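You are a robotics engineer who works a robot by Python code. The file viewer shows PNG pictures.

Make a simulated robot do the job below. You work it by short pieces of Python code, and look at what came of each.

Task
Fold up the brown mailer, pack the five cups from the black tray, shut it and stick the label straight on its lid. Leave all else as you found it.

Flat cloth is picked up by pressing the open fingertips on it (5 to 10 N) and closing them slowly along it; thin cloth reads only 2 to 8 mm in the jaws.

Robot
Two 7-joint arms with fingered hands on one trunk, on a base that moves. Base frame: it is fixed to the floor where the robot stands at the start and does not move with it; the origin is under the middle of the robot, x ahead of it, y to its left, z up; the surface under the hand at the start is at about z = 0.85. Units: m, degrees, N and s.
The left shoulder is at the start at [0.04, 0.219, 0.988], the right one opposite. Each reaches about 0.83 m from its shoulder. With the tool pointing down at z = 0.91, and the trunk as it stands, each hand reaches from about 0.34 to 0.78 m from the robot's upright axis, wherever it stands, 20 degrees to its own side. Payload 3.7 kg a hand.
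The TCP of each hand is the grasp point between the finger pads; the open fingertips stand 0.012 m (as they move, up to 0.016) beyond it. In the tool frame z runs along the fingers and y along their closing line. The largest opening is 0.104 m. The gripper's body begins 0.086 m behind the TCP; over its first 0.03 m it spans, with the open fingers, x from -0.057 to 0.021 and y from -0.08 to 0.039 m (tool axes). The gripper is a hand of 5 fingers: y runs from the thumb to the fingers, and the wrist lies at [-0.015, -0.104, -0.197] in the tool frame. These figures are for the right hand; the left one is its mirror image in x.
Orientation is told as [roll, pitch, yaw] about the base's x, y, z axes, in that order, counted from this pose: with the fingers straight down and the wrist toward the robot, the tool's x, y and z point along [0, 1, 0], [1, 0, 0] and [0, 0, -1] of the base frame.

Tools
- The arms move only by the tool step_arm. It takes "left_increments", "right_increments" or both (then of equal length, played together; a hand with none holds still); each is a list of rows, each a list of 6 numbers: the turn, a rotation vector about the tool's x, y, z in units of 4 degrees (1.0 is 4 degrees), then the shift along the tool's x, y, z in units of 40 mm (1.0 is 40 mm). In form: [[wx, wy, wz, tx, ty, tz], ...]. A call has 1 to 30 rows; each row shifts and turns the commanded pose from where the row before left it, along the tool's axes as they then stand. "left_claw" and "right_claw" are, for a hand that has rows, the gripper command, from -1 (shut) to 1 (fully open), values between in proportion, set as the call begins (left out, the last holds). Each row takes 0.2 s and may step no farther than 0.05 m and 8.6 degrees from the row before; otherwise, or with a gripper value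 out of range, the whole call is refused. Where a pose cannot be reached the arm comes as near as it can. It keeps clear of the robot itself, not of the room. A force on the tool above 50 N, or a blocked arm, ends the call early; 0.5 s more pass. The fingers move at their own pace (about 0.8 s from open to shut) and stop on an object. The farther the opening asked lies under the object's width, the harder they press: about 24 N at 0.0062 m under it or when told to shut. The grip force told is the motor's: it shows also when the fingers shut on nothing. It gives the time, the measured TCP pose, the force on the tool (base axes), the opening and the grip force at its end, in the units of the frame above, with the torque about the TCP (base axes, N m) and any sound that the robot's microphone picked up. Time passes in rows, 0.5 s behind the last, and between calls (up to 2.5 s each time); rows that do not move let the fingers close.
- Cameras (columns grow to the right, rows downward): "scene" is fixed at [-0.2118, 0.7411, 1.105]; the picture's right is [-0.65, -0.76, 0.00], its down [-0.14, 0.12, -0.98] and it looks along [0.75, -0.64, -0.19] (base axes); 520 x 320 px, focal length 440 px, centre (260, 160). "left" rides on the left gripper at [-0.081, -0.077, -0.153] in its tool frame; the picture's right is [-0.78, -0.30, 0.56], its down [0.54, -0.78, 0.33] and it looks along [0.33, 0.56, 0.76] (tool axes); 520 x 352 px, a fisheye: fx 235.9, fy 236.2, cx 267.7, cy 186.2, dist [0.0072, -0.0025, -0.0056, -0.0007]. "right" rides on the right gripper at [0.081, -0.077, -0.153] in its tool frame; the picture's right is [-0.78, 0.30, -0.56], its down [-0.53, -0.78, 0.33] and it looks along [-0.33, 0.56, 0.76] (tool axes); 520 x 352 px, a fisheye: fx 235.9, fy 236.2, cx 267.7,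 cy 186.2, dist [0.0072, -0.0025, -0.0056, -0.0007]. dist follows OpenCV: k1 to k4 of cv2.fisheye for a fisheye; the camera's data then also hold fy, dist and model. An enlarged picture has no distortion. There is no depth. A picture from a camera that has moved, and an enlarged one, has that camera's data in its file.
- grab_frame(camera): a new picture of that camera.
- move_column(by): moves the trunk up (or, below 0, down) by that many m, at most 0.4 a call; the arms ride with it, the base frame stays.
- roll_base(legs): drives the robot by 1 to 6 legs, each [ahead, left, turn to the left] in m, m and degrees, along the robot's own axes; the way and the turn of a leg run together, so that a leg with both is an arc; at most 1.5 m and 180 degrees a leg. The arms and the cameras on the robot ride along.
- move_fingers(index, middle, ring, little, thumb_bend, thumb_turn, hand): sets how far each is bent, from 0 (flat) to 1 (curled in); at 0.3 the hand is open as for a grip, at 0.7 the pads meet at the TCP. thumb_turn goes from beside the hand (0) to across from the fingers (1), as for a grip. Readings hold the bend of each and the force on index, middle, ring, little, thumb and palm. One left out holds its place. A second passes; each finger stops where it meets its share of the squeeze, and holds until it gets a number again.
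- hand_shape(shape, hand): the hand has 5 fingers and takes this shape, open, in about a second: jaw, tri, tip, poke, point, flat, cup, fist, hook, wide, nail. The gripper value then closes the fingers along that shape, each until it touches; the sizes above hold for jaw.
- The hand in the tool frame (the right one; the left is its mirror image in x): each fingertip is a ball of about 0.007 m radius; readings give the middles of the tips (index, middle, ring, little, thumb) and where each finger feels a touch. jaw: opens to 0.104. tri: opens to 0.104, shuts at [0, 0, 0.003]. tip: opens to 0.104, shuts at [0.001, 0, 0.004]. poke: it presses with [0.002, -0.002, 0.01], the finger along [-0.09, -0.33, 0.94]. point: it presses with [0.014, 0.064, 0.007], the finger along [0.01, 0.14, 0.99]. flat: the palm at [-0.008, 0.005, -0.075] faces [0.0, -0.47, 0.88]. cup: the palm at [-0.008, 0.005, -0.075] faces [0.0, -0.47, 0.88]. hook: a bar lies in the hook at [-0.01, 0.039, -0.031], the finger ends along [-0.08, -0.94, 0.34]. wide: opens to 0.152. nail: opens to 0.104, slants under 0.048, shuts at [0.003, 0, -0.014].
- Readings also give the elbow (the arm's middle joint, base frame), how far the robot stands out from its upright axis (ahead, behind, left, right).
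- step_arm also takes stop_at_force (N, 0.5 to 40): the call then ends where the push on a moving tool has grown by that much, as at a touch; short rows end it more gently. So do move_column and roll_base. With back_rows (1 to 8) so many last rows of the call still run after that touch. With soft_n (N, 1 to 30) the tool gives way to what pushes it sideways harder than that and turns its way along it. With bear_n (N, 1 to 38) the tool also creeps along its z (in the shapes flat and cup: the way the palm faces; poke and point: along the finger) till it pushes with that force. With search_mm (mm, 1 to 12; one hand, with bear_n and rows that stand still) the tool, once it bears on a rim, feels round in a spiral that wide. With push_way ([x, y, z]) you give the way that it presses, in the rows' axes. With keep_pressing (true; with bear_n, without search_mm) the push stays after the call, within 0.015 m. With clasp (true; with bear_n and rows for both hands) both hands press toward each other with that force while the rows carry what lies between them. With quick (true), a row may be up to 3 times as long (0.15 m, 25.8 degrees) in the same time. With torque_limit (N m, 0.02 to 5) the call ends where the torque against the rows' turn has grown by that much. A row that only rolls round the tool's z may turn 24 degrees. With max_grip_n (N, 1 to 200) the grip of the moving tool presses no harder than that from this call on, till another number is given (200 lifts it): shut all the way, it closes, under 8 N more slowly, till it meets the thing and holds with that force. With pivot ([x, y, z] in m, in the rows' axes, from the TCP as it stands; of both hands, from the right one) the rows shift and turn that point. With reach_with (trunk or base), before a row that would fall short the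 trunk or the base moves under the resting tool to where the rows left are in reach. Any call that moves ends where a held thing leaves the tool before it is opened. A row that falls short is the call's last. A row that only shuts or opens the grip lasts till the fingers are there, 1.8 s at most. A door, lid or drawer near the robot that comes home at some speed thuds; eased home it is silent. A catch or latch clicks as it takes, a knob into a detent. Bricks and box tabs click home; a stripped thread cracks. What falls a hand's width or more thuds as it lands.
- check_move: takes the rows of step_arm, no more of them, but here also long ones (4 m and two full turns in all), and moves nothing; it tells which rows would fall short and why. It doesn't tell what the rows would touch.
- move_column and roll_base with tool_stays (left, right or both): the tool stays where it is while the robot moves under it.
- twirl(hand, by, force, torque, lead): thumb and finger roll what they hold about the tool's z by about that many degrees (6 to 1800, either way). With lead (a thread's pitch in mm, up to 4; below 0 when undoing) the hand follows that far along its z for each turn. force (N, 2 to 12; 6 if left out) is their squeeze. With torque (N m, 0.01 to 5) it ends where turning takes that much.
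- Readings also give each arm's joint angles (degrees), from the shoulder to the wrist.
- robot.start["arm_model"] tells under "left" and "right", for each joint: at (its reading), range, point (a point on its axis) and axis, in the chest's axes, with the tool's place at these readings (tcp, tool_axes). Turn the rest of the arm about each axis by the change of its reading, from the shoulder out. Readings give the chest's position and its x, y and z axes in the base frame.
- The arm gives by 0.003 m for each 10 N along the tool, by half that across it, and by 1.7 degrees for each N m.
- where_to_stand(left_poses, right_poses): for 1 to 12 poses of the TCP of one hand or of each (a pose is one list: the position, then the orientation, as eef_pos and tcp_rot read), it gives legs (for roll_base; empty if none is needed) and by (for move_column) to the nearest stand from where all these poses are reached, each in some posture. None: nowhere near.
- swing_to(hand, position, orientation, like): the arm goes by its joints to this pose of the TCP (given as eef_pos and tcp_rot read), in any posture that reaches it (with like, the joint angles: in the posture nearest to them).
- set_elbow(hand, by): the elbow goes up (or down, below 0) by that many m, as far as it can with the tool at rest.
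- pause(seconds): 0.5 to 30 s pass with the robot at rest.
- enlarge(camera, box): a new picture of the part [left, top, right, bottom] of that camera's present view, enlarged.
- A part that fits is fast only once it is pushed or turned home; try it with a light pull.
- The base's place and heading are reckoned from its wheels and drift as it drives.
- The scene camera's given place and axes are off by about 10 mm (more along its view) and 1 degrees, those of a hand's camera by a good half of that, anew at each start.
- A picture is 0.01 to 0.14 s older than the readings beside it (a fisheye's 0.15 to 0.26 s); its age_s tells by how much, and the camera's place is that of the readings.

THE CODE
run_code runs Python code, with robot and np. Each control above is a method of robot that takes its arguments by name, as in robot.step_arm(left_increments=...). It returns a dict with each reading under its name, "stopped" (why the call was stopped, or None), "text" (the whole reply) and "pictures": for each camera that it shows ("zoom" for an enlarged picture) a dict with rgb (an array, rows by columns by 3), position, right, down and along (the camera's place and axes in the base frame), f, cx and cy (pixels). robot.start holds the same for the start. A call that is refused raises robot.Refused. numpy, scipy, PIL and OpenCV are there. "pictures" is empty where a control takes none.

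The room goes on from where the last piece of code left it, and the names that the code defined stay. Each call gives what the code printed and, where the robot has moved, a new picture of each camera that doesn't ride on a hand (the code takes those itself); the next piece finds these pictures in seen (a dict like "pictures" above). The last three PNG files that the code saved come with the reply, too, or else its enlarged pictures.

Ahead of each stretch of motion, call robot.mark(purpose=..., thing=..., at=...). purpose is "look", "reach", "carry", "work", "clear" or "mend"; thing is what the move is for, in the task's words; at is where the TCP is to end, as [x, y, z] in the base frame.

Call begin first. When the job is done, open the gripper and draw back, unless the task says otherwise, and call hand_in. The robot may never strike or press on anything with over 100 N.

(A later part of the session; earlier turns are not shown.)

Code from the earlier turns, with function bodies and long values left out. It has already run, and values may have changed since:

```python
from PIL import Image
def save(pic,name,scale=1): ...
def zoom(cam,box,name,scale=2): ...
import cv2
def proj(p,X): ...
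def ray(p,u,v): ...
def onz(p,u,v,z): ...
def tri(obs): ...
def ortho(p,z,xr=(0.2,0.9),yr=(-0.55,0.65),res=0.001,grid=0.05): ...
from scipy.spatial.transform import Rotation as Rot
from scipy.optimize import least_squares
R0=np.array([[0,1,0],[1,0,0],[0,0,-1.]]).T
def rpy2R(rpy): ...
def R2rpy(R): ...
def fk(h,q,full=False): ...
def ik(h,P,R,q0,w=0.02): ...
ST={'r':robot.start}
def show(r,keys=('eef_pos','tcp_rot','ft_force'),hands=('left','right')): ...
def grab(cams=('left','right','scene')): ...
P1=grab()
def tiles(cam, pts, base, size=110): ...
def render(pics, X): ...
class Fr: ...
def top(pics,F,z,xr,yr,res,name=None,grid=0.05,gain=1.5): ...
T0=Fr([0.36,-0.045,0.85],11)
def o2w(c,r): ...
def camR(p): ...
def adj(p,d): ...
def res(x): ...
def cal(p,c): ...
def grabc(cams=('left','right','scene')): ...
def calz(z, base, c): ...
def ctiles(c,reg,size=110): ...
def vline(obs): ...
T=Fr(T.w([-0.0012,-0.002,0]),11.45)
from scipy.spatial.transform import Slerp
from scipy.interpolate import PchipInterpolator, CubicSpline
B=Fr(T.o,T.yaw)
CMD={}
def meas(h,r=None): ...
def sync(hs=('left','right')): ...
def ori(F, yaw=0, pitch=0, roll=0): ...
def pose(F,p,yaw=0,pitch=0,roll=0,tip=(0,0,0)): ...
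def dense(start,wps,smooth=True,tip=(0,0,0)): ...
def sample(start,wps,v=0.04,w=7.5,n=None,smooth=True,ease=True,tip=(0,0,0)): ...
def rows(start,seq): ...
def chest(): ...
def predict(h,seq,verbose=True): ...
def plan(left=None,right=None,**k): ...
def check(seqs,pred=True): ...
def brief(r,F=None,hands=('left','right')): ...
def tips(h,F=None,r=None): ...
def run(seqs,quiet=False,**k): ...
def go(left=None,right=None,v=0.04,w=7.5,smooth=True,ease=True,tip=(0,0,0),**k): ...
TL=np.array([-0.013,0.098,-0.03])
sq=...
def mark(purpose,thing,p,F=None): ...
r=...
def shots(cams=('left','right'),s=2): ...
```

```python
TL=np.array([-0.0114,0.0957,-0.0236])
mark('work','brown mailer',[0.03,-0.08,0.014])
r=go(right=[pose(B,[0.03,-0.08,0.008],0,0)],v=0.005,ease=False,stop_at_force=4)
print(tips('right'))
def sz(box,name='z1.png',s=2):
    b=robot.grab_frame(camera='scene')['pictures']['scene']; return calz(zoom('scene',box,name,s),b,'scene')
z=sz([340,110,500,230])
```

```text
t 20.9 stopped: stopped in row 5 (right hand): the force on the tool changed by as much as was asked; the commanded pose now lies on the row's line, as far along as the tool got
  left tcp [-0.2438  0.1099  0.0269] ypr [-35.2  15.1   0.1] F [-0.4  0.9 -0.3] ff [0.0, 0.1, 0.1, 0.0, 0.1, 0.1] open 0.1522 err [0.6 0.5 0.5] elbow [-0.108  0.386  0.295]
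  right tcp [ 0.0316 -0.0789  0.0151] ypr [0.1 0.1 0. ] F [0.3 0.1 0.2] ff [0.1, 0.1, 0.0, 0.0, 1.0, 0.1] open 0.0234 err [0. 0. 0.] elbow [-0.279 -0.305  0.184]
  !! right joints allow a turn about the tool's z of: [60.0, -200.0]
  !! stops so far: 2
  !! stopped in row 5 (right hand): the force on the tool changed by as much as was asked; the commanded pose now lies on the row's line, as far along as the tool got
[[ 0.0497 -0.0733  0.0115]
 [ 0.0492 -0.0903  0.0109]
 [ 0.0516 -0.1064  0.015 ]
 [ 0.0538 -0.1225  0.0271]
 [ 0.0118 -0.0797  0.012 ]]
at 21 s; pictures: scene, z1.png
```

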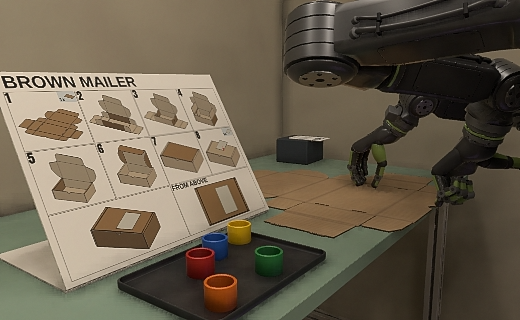

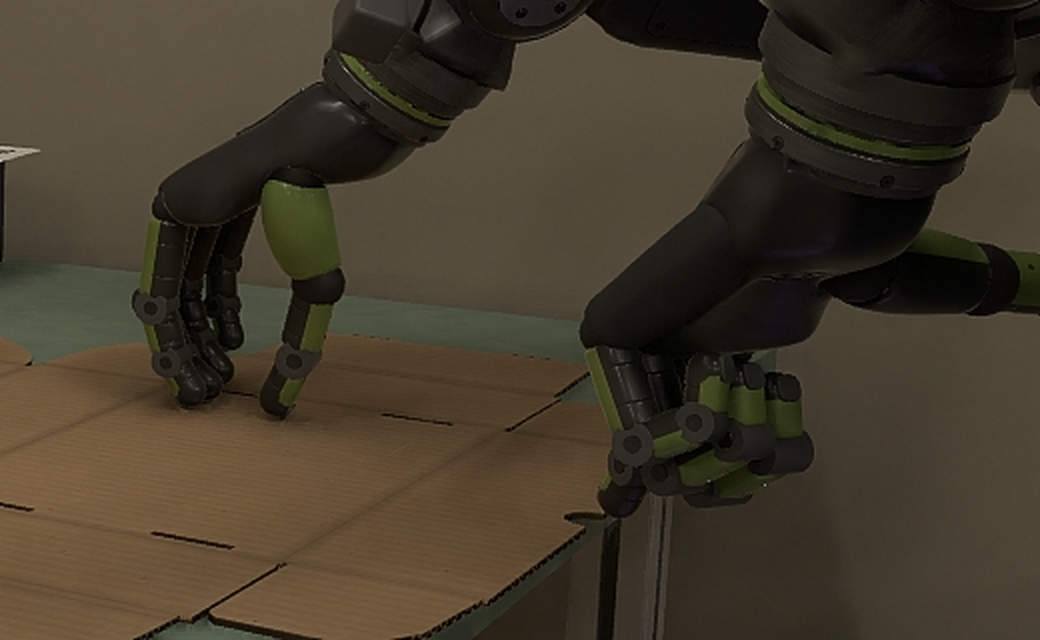

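```python
mark('reach','brown mailer front wall',[-0.22,0.1,-0.03])
sq=plan(left=[pose(B,[-0.167,0.038,-0.004],-35,9,tip=TL),pose(B,[-0.158,0.035,-0.02],-35,6,tip=TL),pose(B,[-0.144,0.033,-0.021],-35,6,tip=TL)],right=[pose(B,[0.0316,-0.0789,0.0128],0,0)],v=0.015,tip={'left':TL})
check(sq)
r=run(sq); print(tips('left')[0])
z=sz([380,150,500,230])
```

```text
every row is in reach
left fingertips at the last pose, as now bent (base frame): [[0.213, -0.042, 0.829], [0.131, 0.017, 0.874], [0.136, 0.031, 0.879], [0.139, 0.041, 0.883], [0.066, -0.084, 0.898]]
right fingertips at the last pose, as now bent (base frame): [[0.42, -0.109, 0.858], [0.423, -0.126, 0.859], [0.428, -0.141, 0.863], [0.433, -0.156, 0.875], [0.384, -0.122, 0.859]]
left n 7 max err 0.0000 0.0 q end [  76.   14. -119.  131.   26.  -80.  100.] elbow [-0.1151  0.389   0.2549] wrist [-0.277   0.1584  0.1726] min y elbow/wrist 0.381 0.151
right n 7 max err 0.0000 0.0 q end [ 48.  43. -59. 106.  33. -73.  52.] elbow [-0.2756 -0.3042  0.1819] wrist [-0.0729 -0.0938  0.2101] min y elbow/wrist -0.304 -0.094
t 22.8 stopped: None
  left tcp [-0.2155  0.0989 -0.0359] ypr [-35.2   6.1   0. ] F [-0.4  0.7 -0.8] ff [1.5, 0.0, 0.0, 0.0, 0.0, 0.0] open 0.1519 err [ 1.9  0.5 -1.4] elbow [-0.116  0.395  0.256]
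  right tcp [ 0.0315 -0.0787  0.0153] ypr [0.  0.1 0.1] F [0.5 0.6 6.3] ff [0.0, 0.0, 0.0, 0.1, 6.2, 0.0] open 0.0226 err [-0.1  0.2  2.5] elbow [-0.279 -0.305  0.184]
  !! left joints allow a turn about the tool's z of: [70.0, -80.0]
  !! right joints allow a turn about the tool's z of: [60.0, -200.0]
  !! stops so far: 2
[-0.1424  0.0325 -0.0214]
at 23 s; pictures: scene, z1.png
```

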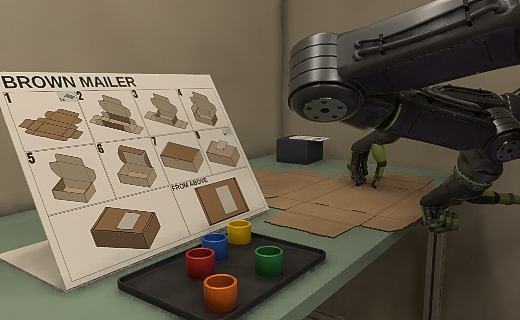

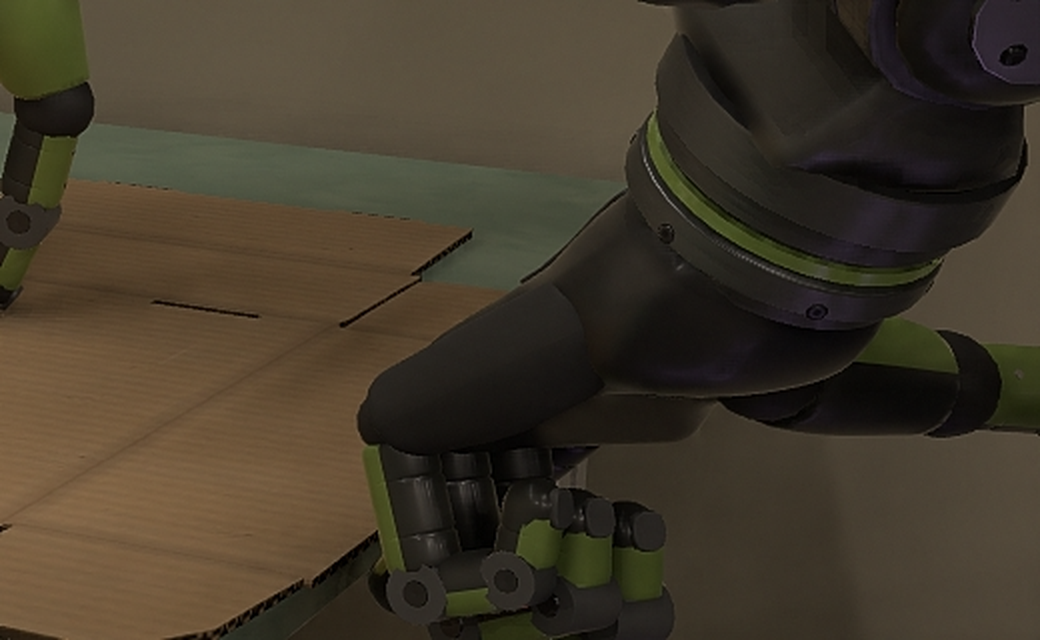

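```python
mark('work','brown mailer front wall',[-0.19,0.1,0.04])
def arcF(phi,rad=0.062,y=0.033): return [-0.0765-rad*np.cos(np.radians(phi)),y,0.002+rad*np.sin(np.radians(phi))]
wl=[pose(B,[-0.1465,0.033,-0.012],-35,6,tip=TL),pose(B,[-0.1455,0.033,0.008],-35,6,tip=TL)]+[pose(B,arcF(a),-35,6,tip=TL) for a in (20,32,45)]
r=go(left=wl,right=[pose(B,[0.0316,-0.0789,0.0125],0,1.7)],v=0.012,tip={'left':TL})
print(tips('left')[0])
z=sz([330,140,490,240])
P=shots(('left',))
```

```text
t 25.0 stopped: None
  left tcp [-0.1958  0.1003  0.0315] ypr [-35.4   6.8   0. ] F [-4.3  1.7 -2.8] ff [5.3, 0.0, 0.0, 0.1, 0.1, 0.0] open 0.147 err [-2.   1.9 -0.9] elbow [-0.108  0.41   0.306]
  right tcp [ 0.0339 -0.0774  0.019 ] ypr [0.1 1.1 0.1] F [ 4.1 -0.4  9.8] ff [0.1, 0.0, 0.0, 0.0, 10.3, 0.1] open 0.0244 err [2.3 1.5 6.5] elbow [-0.271 -0.301  0.184]
  !! left joints allow a turn about the tool's z of: [50.0, -80.0]
  !! right joints allow a turn about the tool's z of: [130.0, -190.0]
  !! stops so far: 2
[-0.1346  0.0413  0.0333]
at 26 s; pictures: scene, z1.png, left.png
```

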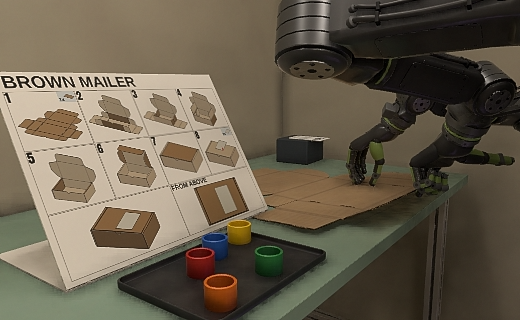

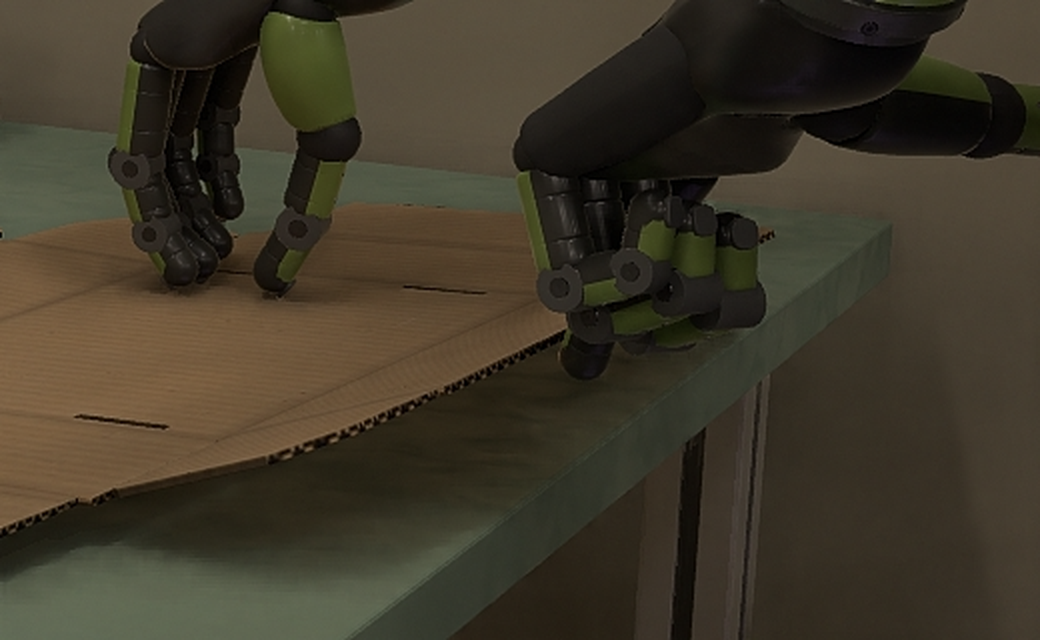

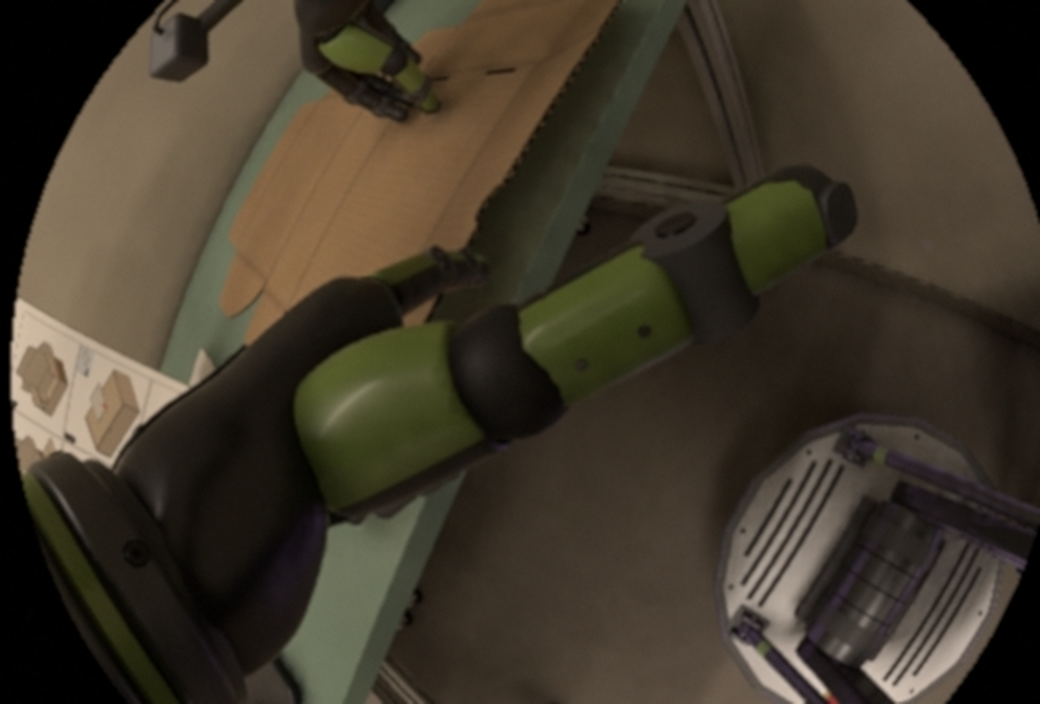

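```python
print(r['left_fingertips'][0],r['left_bend'],[ (k,r[k]) for k in r if 'touch' in k or 'feel' in k], r['left_ft_torque'],r['right_ft_torque'])
z=sz([240,150,400,250])
P=shots(('right',))
top(ctiles('right',[B.w([x,y,0]) for x in np.linspace(-0.1,0.3,6) for y in np.linspace(-0.2,0.25,6)],160),B,0.0035,(-0.2,0.4),(-0.3,0.3),0.0006,'t_right.png')
```

```text
[-0.0127, 0.0832, -0.0117] [0.12, 1.0, 1.0, 1.0, 0.34, 0.01] [('left_touch', [[-0.0093, 0.0878, -0.0183], None, None, None, None]), ('right_touch', [None, None, None, None, [0.0037, -0.0193, 0.0114]])] [0.13, 0.23, -0.06] [-0.01, 0.16, -0.04]
at 26 s; pictures: z1.png, right.png, t_right.png
```

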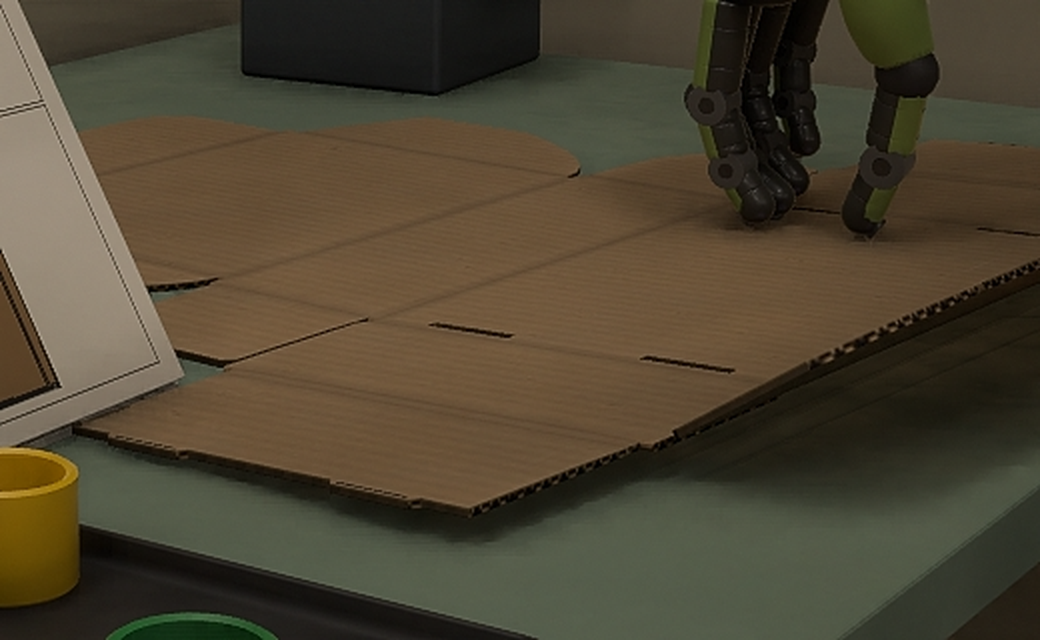

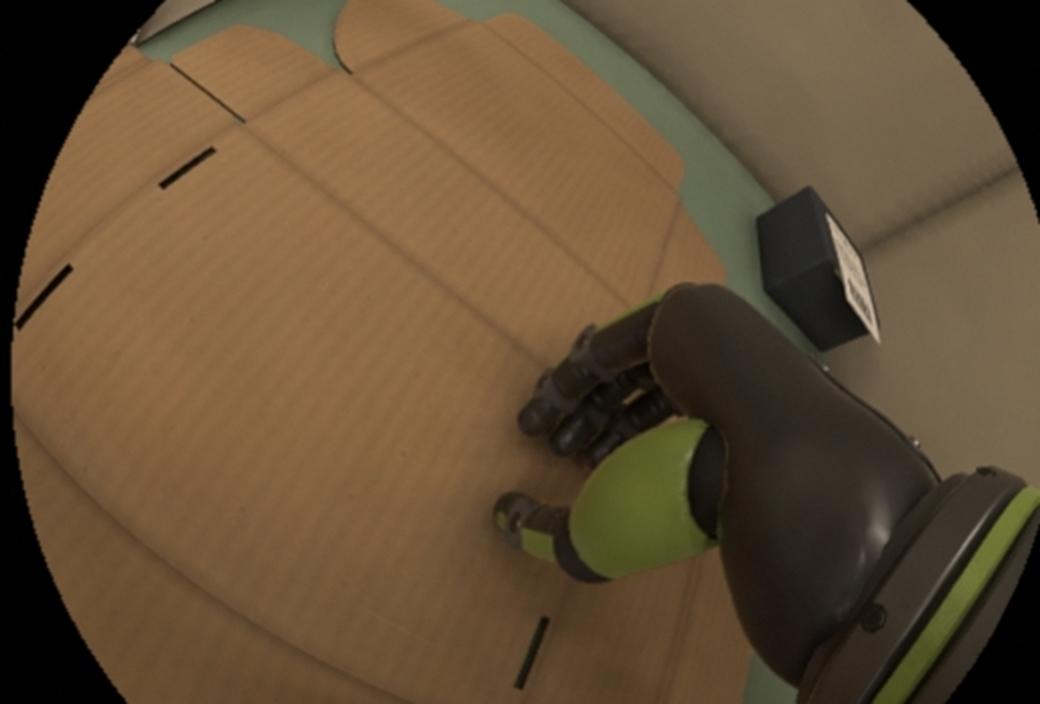

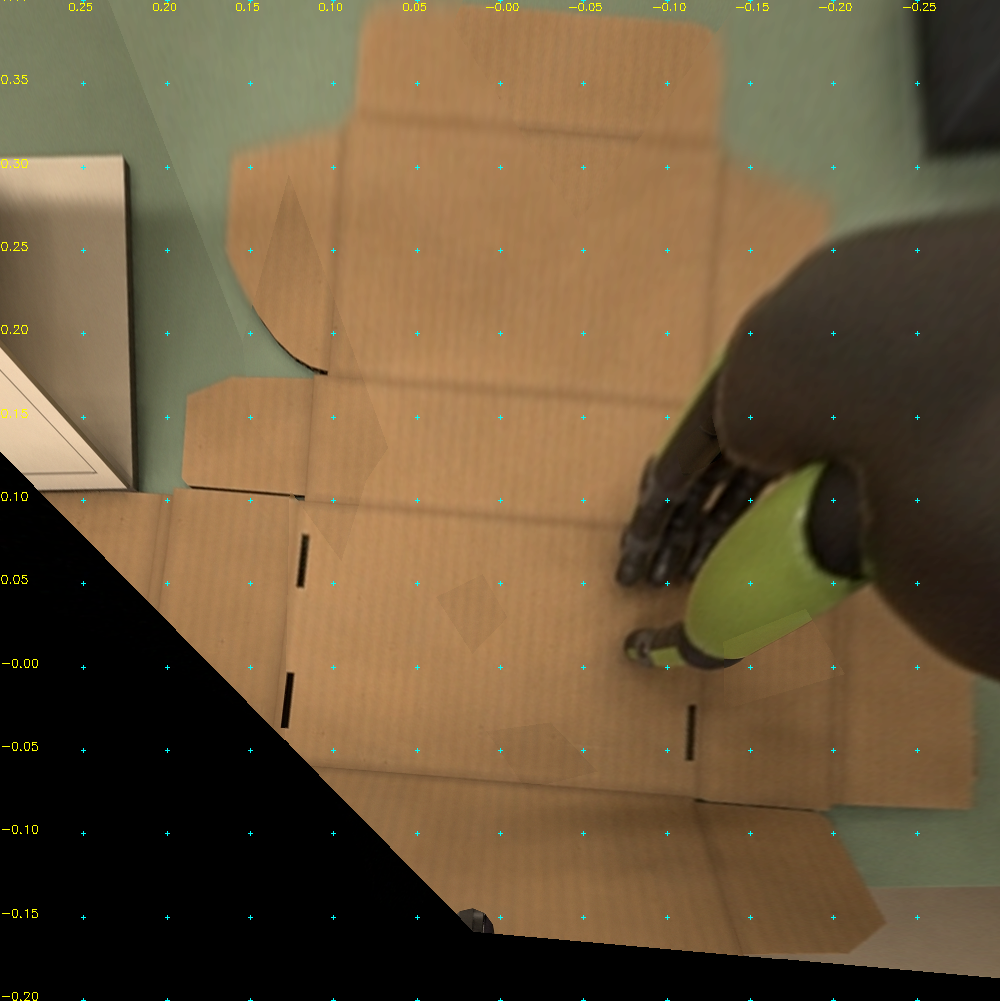

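```python
mark('mend','brown mailer',[-0.005,0.0,0.016])
r=go(left=[pose(B,[-0.128,0.034,0.019],-35,6,tip=TL)],v=0.012,tip={'left':TL})
print(tips('left')[0],r['left_bend'])
z=sz([240,150,460,260])
sq=plan(right=[pose(B,[0.028,-0.07,0.035],15,0),pose(B,[-0.005,-0.0,0.035],86,0)])
check(sq)
```

```text
t 27.2 stopped: None
  left tcp [-0.1992  0.1012  0.0056] ypr [-35.3   6.3   0.1] F [-1.2  1.  -1.4] ff [2.0, 0.1, 0.1, 0.0, 0.0, 0.1] open 0.1566 err [2.3 1.8 0.1] elbow [-0.109  0.404  0.289]
  right tcp [ 0.0311 -0.0786  0.0153] ypr [0.2 1.2 0. ] F [0.2 0.2 5.9] ff [2.8, 0.1, 0.0, 0.0, 2.5, 0.0] open 0.023 err [-0.5  0.3  2.8] elbow [-0.273 -0.301  0.185]
  !! left joints allow a turn about the tool's z of: [60.0, -80.0]
  !! stops so far: 2
[-0.1209  0.0385  0.0213] [0.0, 1.0, 1.0, 1.0, 0.34, 0.01]
every row is in reach
right fingertips at the last pose, as now bent (base frame): [[0.343, -0.03, 0.881], [0.36, -0.029, 0.881], [0.376, -0.025, 0.885], [0.391, -0.021, 0.897], [0.354, -0.069, 0.882]]
right n 13 max err 0.0000 0.0 q end [ 58.  36. -61.  88.  91. -72. -49.] elbow [-0.2339 -0.2768  0.2033] wrist [ 0.0026 -0.1052  0.2323] min y elbow/wrist -0.318 -0.130
at 27 s; pictures: scene, z1.png
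```

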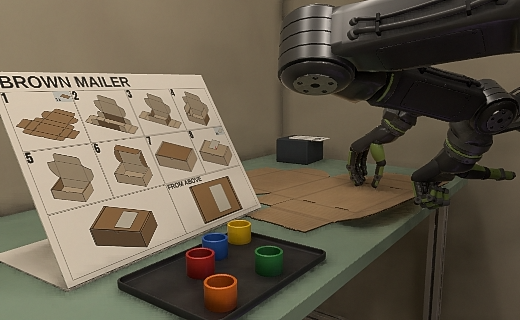

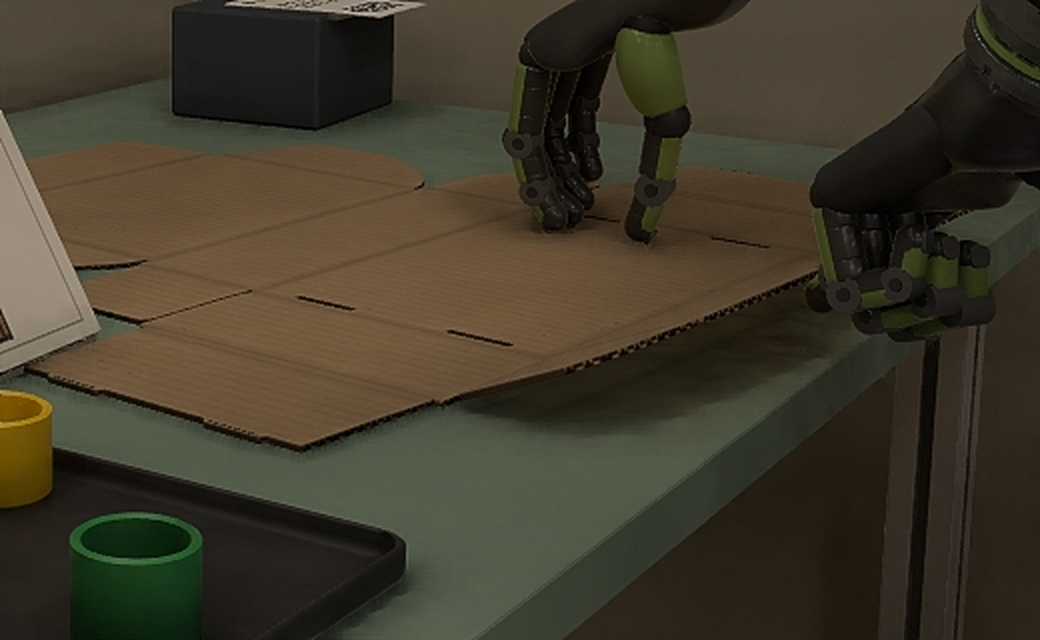

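```python
r=go(right=[pose(B,[0.031,-0.078,0.036],0,0)],v=0.02)
r=go(right=[pose(B,[0.015,-0.04,0.045],40,0),pose(B,[-0.003,0.008,0.04],86,0)],right_claw=1.0)
print(tips('right'),tips('left')[0])
P=shots(('right',))
z=sz([240,150,460,260])
```

```text
t 28.4 stopped: None
  left tcp [-0.1994  0.1008  0.0066] ypr [-35.2   6.1   0. ] F [ 0.2  0.1 -0.7] ff [0.0, 0.1, 0.0, 0.1, 0.1, 0.0] open 0.1527 err [2.  1.5 1.1] elbow [-0.112  0.403  0.286]
  right tcp [ 0.0294 -0.0788  0.0371] ypr [ 0.1 -0.2 -0.1] F [-0.1 -0.6  0.4] ff [0.0, 0.1, 0.0, 0.0, 0.0, 0.0] open 0.0226 err [-1.6 -0.8  1.1] elbow [-0.271 -0.305  0.192]
  !! right joints allow a turn about the tool's z of: [130.0, -200.0]
  !! stops so far: 2
t 31.5 stopped: None
  left tcp [-0.1997  0.101   0.0066] ypr [-35.2   6.1  -0.1] F [ 0.3  0.3 -0.3] ff [0.0, 0.0, 0.0, 0.0, 0.0, 0.0] open 0.1518 err [1.7 1.6 1.1] elbow [-0.11   0.404  0.288]
  right tcp [-0.0052  0.007   0.0398] ypr [86.2 -0.2 -0.2] F [0.4 0.  0. ] ff [0.0, 0.0, 0.0, 0.0, 0.0, 0.1] open 0.0951 err [-2.2 -1.  -0.2] elbow [-0.231 -0.28   0.206]
  !! right joints allow a turn about the tool's z of: [190.0, -130.0]
  !! stops so far: 2
[[-0.0071  0.0655  0.0369]
 [ 0.0104  0.0651  0.0364]
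 [ 0.0269  0.0652  0.0399]
 [ 0.0411  0.0603  0.0593]
 [-0.0099 -0.0514  0.0392]] [-0.1264  0.0349  0.0211]
at 32 s; pictures: scene, right.png, z1.png
```

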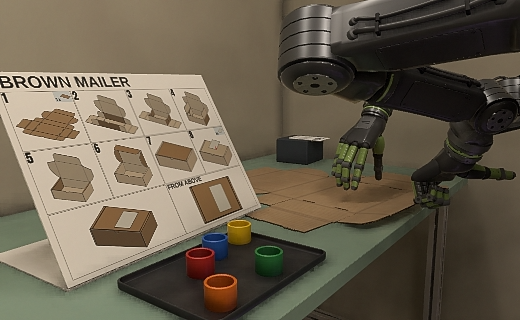

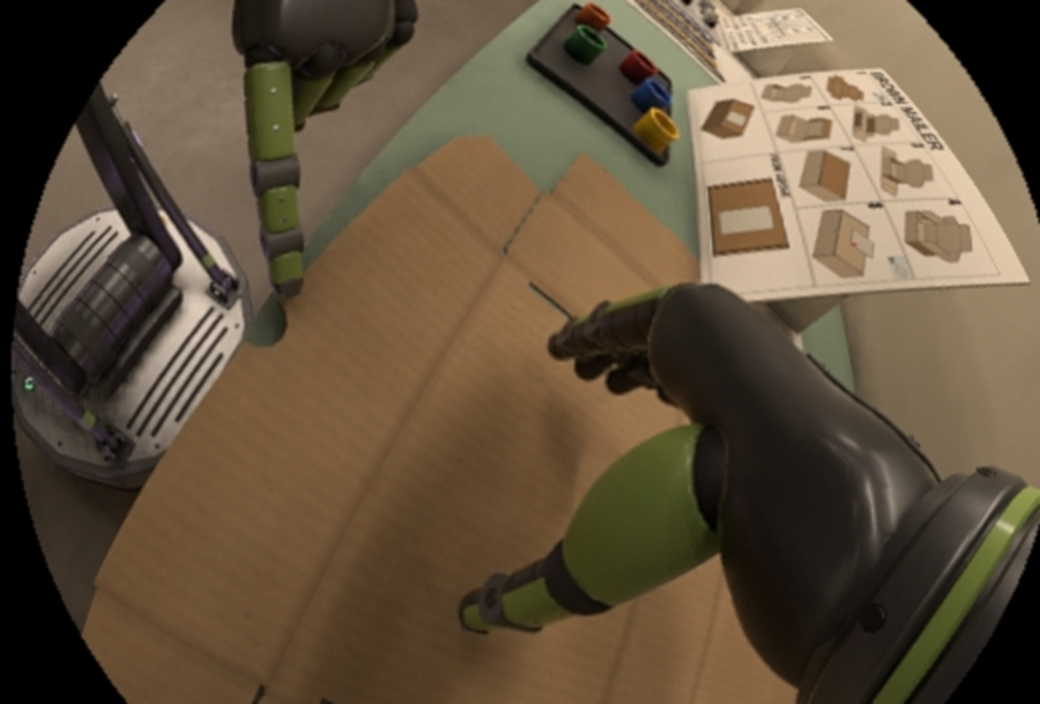

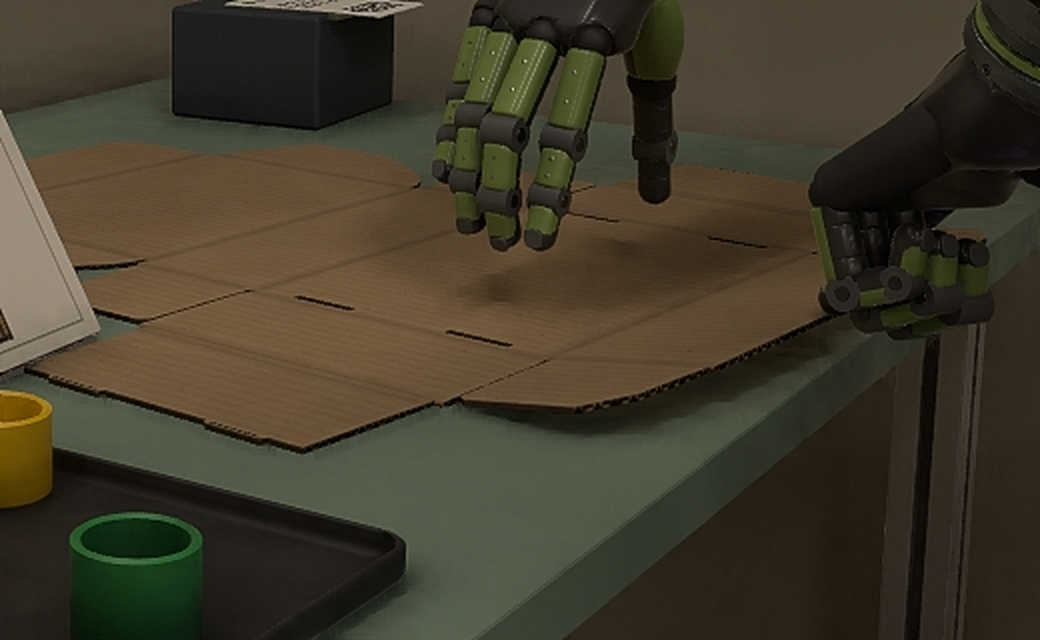

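```python
Told=Fr(T0.w([-0.0006,0.0008,0]),11.6)
def fixscene(q):
    q=dict(q); q['position']=T.w(Told.l(q['position'])); M=T.R@Told.R.T
    for k in ['right','down','along']: q[k]=M@np.asarray(q[k])
    return q
_calz=calz; _cal=cal
def calz(z,b,c): 
    q=_calz(z,b,c); return fixscene(q) if c=='scene' else q
def cal(p,c):
    q=_cal(p,c); return fixscene(q) if c=='scene' else q
# panels in flat coordinates: parent, hinge point, hinge axis (so that + folds upward), outline
def mir(o): return [(x,-y) for x,y in o]
earF=[(-0.0805,0.1187),(-0.0805,0.188),(-0.084,0.1915),(-0.133,0.1915),(-0.1455,0.167),(-0.149,0.1187)]
earB=[(-x,y) for x,y in earF]
dust=[(0.153,0.111),(0.156,0.125),(0.166,0.141),(0.186,0.158),(0.217,0.1755),(0.273,0.1755),(0.295,0.111)]
PAN={'base':(None,None,None,[(-0.0772,-0.121),(-0.0772,0.121),(0.0772,0.121),(0.0772,-0.121)]),
'front':('base',(-0.0772,0),(0,1,0),[(-0.0772,-0.1187),(-0.0772,0.1187),(-0.151,0.1187),(-0.151,0.01),(-0.141,0),(-0.151,-0.01),(-0.151,-0.1187)]),
'back':('base',(0.0772,0),(0,-1,0),[(0.0772,-0.1187),(0.0772,0.1187),(0.1505,0.1187),(0.1505,-0.1187)]),
'lid':('back',(0.1505,0),(0,-1,0),[(0.1505,-0.111),(0.1505,0.111),(0.3025,0.111),(0.3025,-0.111)]),
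'tuck':('lid',(0.3025,0),(0,-1,0),[(0.3025,-0.106),(0.3025,0.106),(0.352,0.106),(0.365,0.1),(0.3705,0.087),(0.3705,-0.087),(0.365,-0.1),(0.352,-0.106)])}
for s,n in ((1,'L'),(-1,'R')):
    f=(lambda o:o) if s==1 else mir
    PAN['eF'+n]=('front',(0,s*0.1187),(s,0,0),f(earF)); PAN['eB'+n]=('back',(0,s*0.1187),(s,0,0),f(earB))
    PAN['dust'+n]=('lid',(0,s*0.111),(s,0,0),f(dust))
    PAN['out'+n]=('base',(0,s*0.1212),(s,0,0),f([(-0.0785,0.1212),(0.0785,0.1212),(0.0785,0.1955),(-0.0785,0.1955)]))
    PAN['br'+n]=('out'+n,(0,s*0.1955),(s,0,0),f([(-0.0745,0.1955),(0.0745,0.1955),(0.0745,0.2025),(-0.0745,0.2025)]))
    PAN['in'+n]=('br'+n,(0,s*0.2025),(s,0,0),f([(-0.0745,0.2025),(0.0745,0.2025),(0.0712,0.274),(-0.0712,0.274)]))
HZ=0.0018
def xf(n,A):
    par,hp,ax,o=PAN[n]
    if par is None: return np.eye(3),np.zeros(3)
    R,t=xf(par,A); p=np.array([hp[0],hp[1],HZ]); Ri=Rot.from_rotvec(np.array(ax)*np.radians(A.get(n,0))).as_matrix()
    return R@Ri,R@(p-Ri@p)+t
def pt(n,xy,A,dz=0.0):
    R,t=xf(n,A); return R@np.array([xy[0],xy[1],HZ+dz])+t
def overlay(p,A,F=None,name='ov.png',s=2,only=None,extra=()):
    F=F or B
    im=np.array(Image.fromarray(np.clip(p['rgb']*1.35,0,255).astype(np.uint8)).resize((p['rgb'].shape[1]*s,p['rgb'].shape[0]*s),Image.LANCZOS))
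    def line(a,b,col):
        uv=(proj(p,F.w(np.linspace(a,b,14)))+0.5)*s-0.5
        for u in uv[(abs(uv)<5000).all(1)]: cv2.circle(im,(int(round(u[0])),int(round(u[1]))),1,col,-1)
    for n in (only or PAN):
        o=[pt(n,xy,A) for xy in PAN[n][3]]
        for i in range(len(o)): line(o[i],o[(i+1)%len(o)],(0,255,255))
    for sx in (1,-1):
        for sy in (1,-1): line([sx*0.025,sy*0.115,0.0035],[sx*0.057,sy*0.115,0.0035],(255,0,0))
    for e in extra:
        u=(proj(p,F.w(e))+0.5)*s-0.5; cv2.drawMarker(im,(int(u[0]),int(u[1])),(255,0,255),0,12,1)
    Image.fromarray(im).save(name)
def fit(obsl,A,free,posefree=True,F=None):
    # obsl: (pic,(u,v) in 2x px,panel,xy,dz)
    F=F or B
    def mk(x):
        G=Fr(F.w([x[0],x[1],0]),F.yaw+x[2]) if posefree else F
        AA=dict(A); AA.update({k:v for k,v in zip(free,x[3:])}); return G,AA
    def f(x):
        G,AA=mk(x); r=[]
        for p,uv,n,xy,dz in obsl:
            X=G.w(pt(n,xy,AA,dz)); w=ray(p,(uv[0]+.5)/2-.5,(uv[1]+.5)/2-.5); d=X-p['position']; r+=list((d-w*(d@w))*1000)
        return np.r_[r,x[:3]*1e-3,(x[3:]-np.array([A.get(k,0) for k in free]))*1e-3]
    s=least_squares(f,np.r_[0,0,0,[A.get(k,0) for k in free]],x_scale=[.01,.01,1]+[1]*len(free))
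    G,AA=mk(s.x); print('origin in T',T.l(G.o),'yaw in T %.2f'%(G.yaw-T.yaw),{k:round(float(AA[k]),1) for k in free},'res',np.round(np.linalg.norm(s.fun[:3*len(obsl)].reshape(-1,3),axis=1),1))
    return G,AA
z=sz([240,150,460,260]); pr=P['right']; d=0.0016
ob=[(z,(325,303),'base',(0.041,0.115),d),(z,(480,338),'base',(-0.041,0.115),d),(z,(738,242),'base',(-0.041,-0.115),d),(z,(304,446),'inL',(-0.0712,0.274),d),(z,(580,408),'front',(-0.151,0.1187),d),(z,(143,262),'lid',(0.152,0.111),d),
(pr,(530,284),'base',(-0.057,0.115),d),(pr,(585,153),'inL',(-0.0712,0.274),d),(pr,(414,165),'front',(-0.151,0.1187),d),(pr,(95,585),'front',(-0.151,-0.1187),d),(pr,(263,686),'base',(-0.079,-0.119),d)]
B,A=fit(ob,{},['front'])
overlay(z,A,name='z1.png'); overlay(pr,A,name='right.png'); print(tips('left')[0],tips('right'))
```

```text
origin in T [0.0251 0.0014 0.    ] yaw in T -7.59 {'front': 1.5} res [ 4.7  6.2  1.7 10.  44.3  2.6  4.2  6.5  8.3 10.6  6.5]
[-0.1546  0.0132  0.0211] [[-0.0403  0.0593  0.0369]
 [-0.0229  0.0612  0.0364]
 [-0.0066  0.0635  0.0399]
 [ 0.0081  0.0606  0.0593]
 [-0.0277 -0.057   0.0392]]
at 34 s; pictures: z1.png, right.png
```

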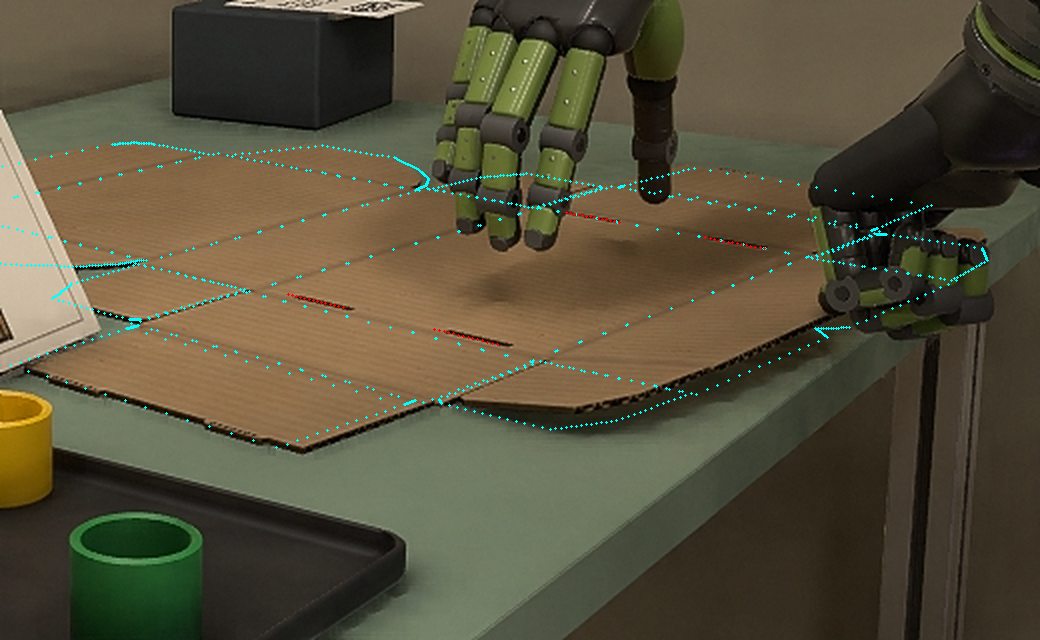

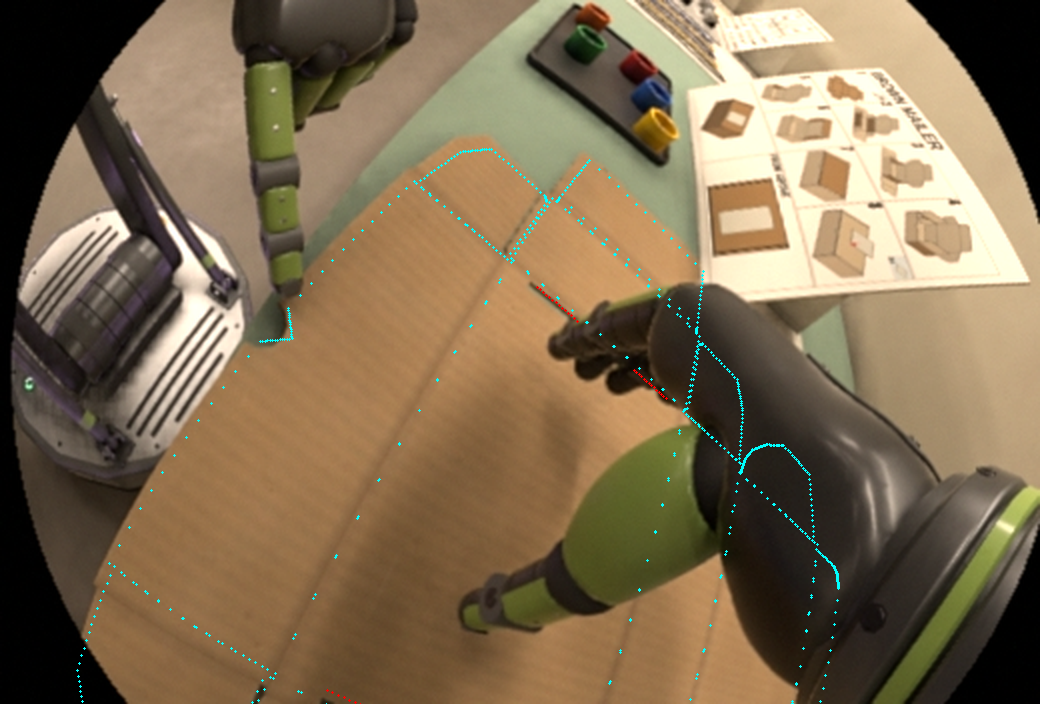

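```python
ob[4]=(z,(580,408),'eFL',(-0.133,0.1915),d)
B,A=fit(ob,{},['front'])
overlay(z,A,name='z1.png'); overlay(pr,A,name='right.png'); print(tips('left')[0],tips('right'))
sc=grabc(('scene',))['scene']
s1=cal(P1['scene'],'scene')
im=np.vstack([s1['rgb'][60:300,0:300],sc['rgb'][60:300,0:300]]); Image.fromarray(im).resize((900,1440),Image.LANCZOS).save('cmp.png')
print('board corner now',T.l(onz(z,100/2,332/2,0.857)))
```

```text
origin in T [ 0.0226 -0.0005  0.    ] yaw in T -6.15 {'front': 10.4} res [0.5 0.3 0.7 0.4 3.  3.3 1.4 3.3 1.7 1.9 2.8]
[-0.1519  0.0192  0.0211] [[-0.0365  0.0624  0.0369]
 [-0.0191  0.0639  0.0364]
 [-0.0027  0.0658  0.0399]
 [ 0.0119  0.0625  0.0593]
 [-0.0269 -0.0541  0.0392]]
board corner now [0.1199 0.2181 0.007 ]
at 36 s; pictures: z1.png, right.png, cmp.png
```

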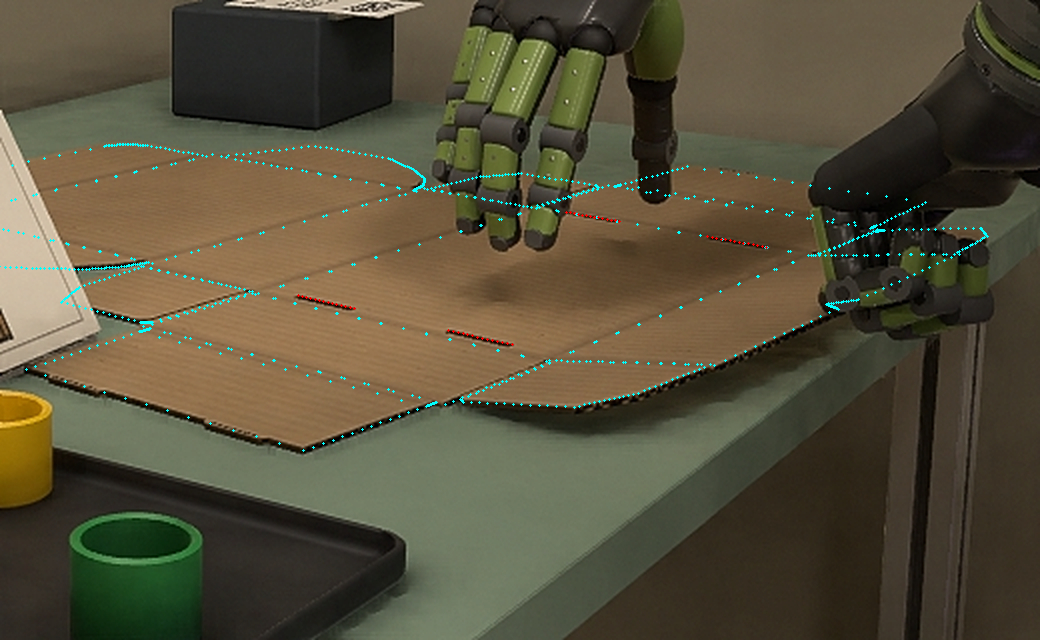

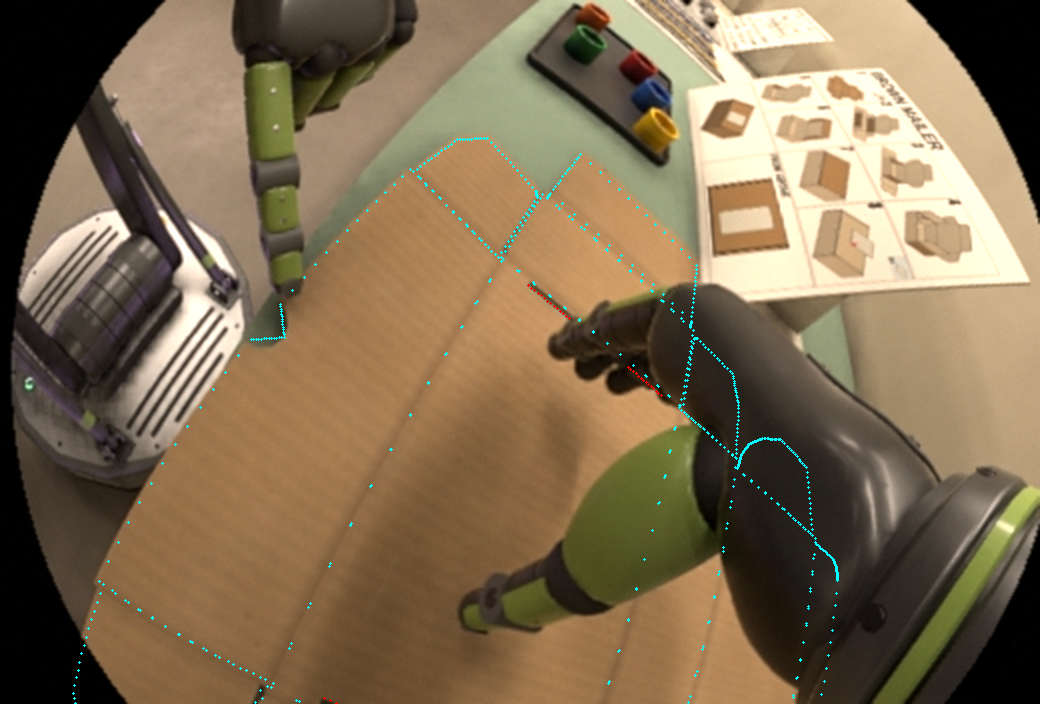

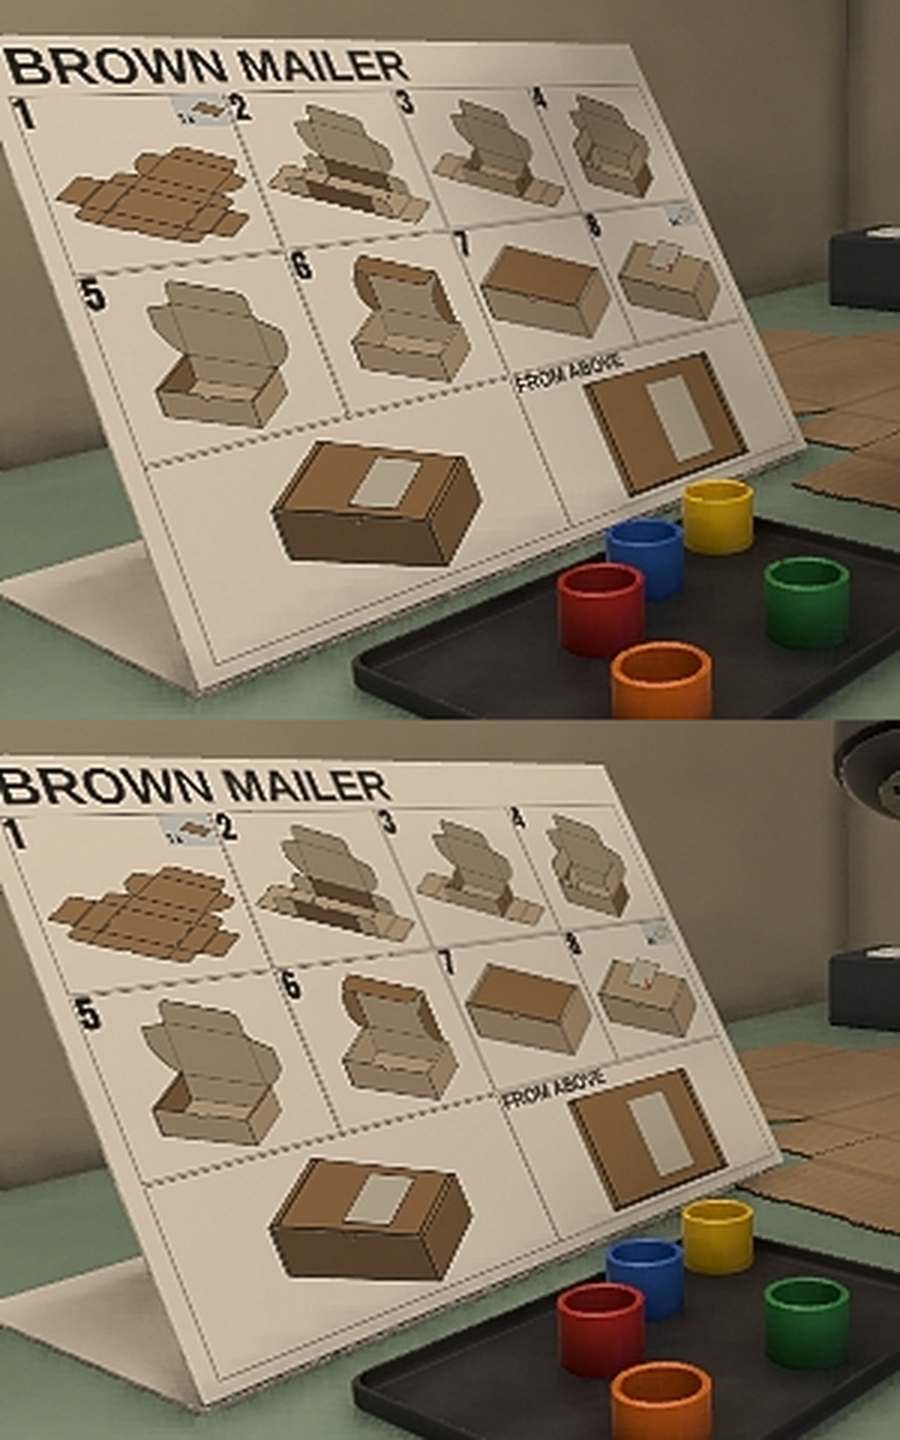

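```python
mark('mend','brown mailer',[-0.012,0.005,0.012])
B2=Fr(T.w([-0.006,-0.008,0]),T.yaw-2.0)
r=go(left=[pose(B2,[-0.168,0.03,0.018],-33,6,tip=TL),pose(B2,[-0.17,0.03,-0.008],-33,6,tip=TL)],right=[pose(B,[-0.012,0.005,0.024],90,0),pose(B,[-0.012,0.005,0.0118],90,0)],v=0.015,tip={'left':TL})
print(tips('right'))
r=go(right=[pose(B2,[-0.012,0.005,0.0118],90,0)],v=0.008)
print(tips('right',B2))
z=sz([240,150,460,260]); overlay(z,A,F=B2,name='z1.png')
```

```text
t 38.4 stopped: None
  left tcp [-0.2768  0.0642 -0.022 ] ypr [-29.    6.1  -0.1] F [-0.2 -0.3 -0.1] ff [0.1, 0.0, 0.0, 0.1, 0.0, 0.0] open 0.1518 err [ 2.5 -0.  -0.5] elbow [-0.121  0.374  0.238]
  right tcp [-0.0138  0.0045  0.0145] ypr [90.3 -0.5 -0.2] F [-0.  -1.1  3.9] ff [0.0, 3.5, 0.0, 0.0, 0.1, 0.1] open 0.0945 err [-1.8 -0.5  2.7] elbow [-0.23  -0.269  0.196]
  !! left joints allow a turn about the tool's z of: [80.0, -70.0]
  !! right joints allow a turn about the tool's z of: [130.0, -130.0]
  !! stops so far: 2
[[-0.0199  0.0627  0.0119]
 [-0.0024  0.0636  0.0115]
 [ 0.0139  0.0648  0.0149]
 [ 0.0285  0.0609  0.0343]
 [-0.0143 -0.0541  0.0136]]
t 39.9 stopped: None
  left tcp [-0.2767  0.0646 -0.0218] ypr [-29.    6.1  -0.1] F [0.1 0.3 0.1] ff [0.0, 0.0, 0.0, 0.0, 0.1, 0.1] open 0.1518 err [ 2.6  0.4 -0.3] elbow [-0.121  0.374  0.238]
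  right tcp [-0.0406 -0.006   0.0131] ypr [94.2 -0.7 -0.4] F [1.  0.3 2.8] ff [0.1, 3.0, 0.2, 0.1, 0.0, 0.1] open 0.0948 err [-0.7  0.4  1.3] elbow [-0.246 -0.287  0.198]
  !! right joints allow a turn about the tool's z of: [130.0, -140.0]
  !! stops so far: 2
[[-0.0185  0.0636  0.0107]
 [-0.0031  0.0653  0.0097]
 [ 0.0154  0.0656  0.0138]
 [ 0.0298  0.0616  0.0333]
 [-0.0125 -0.0534  0.0108]]
at 40 s; pictures: scene, z1.png
```

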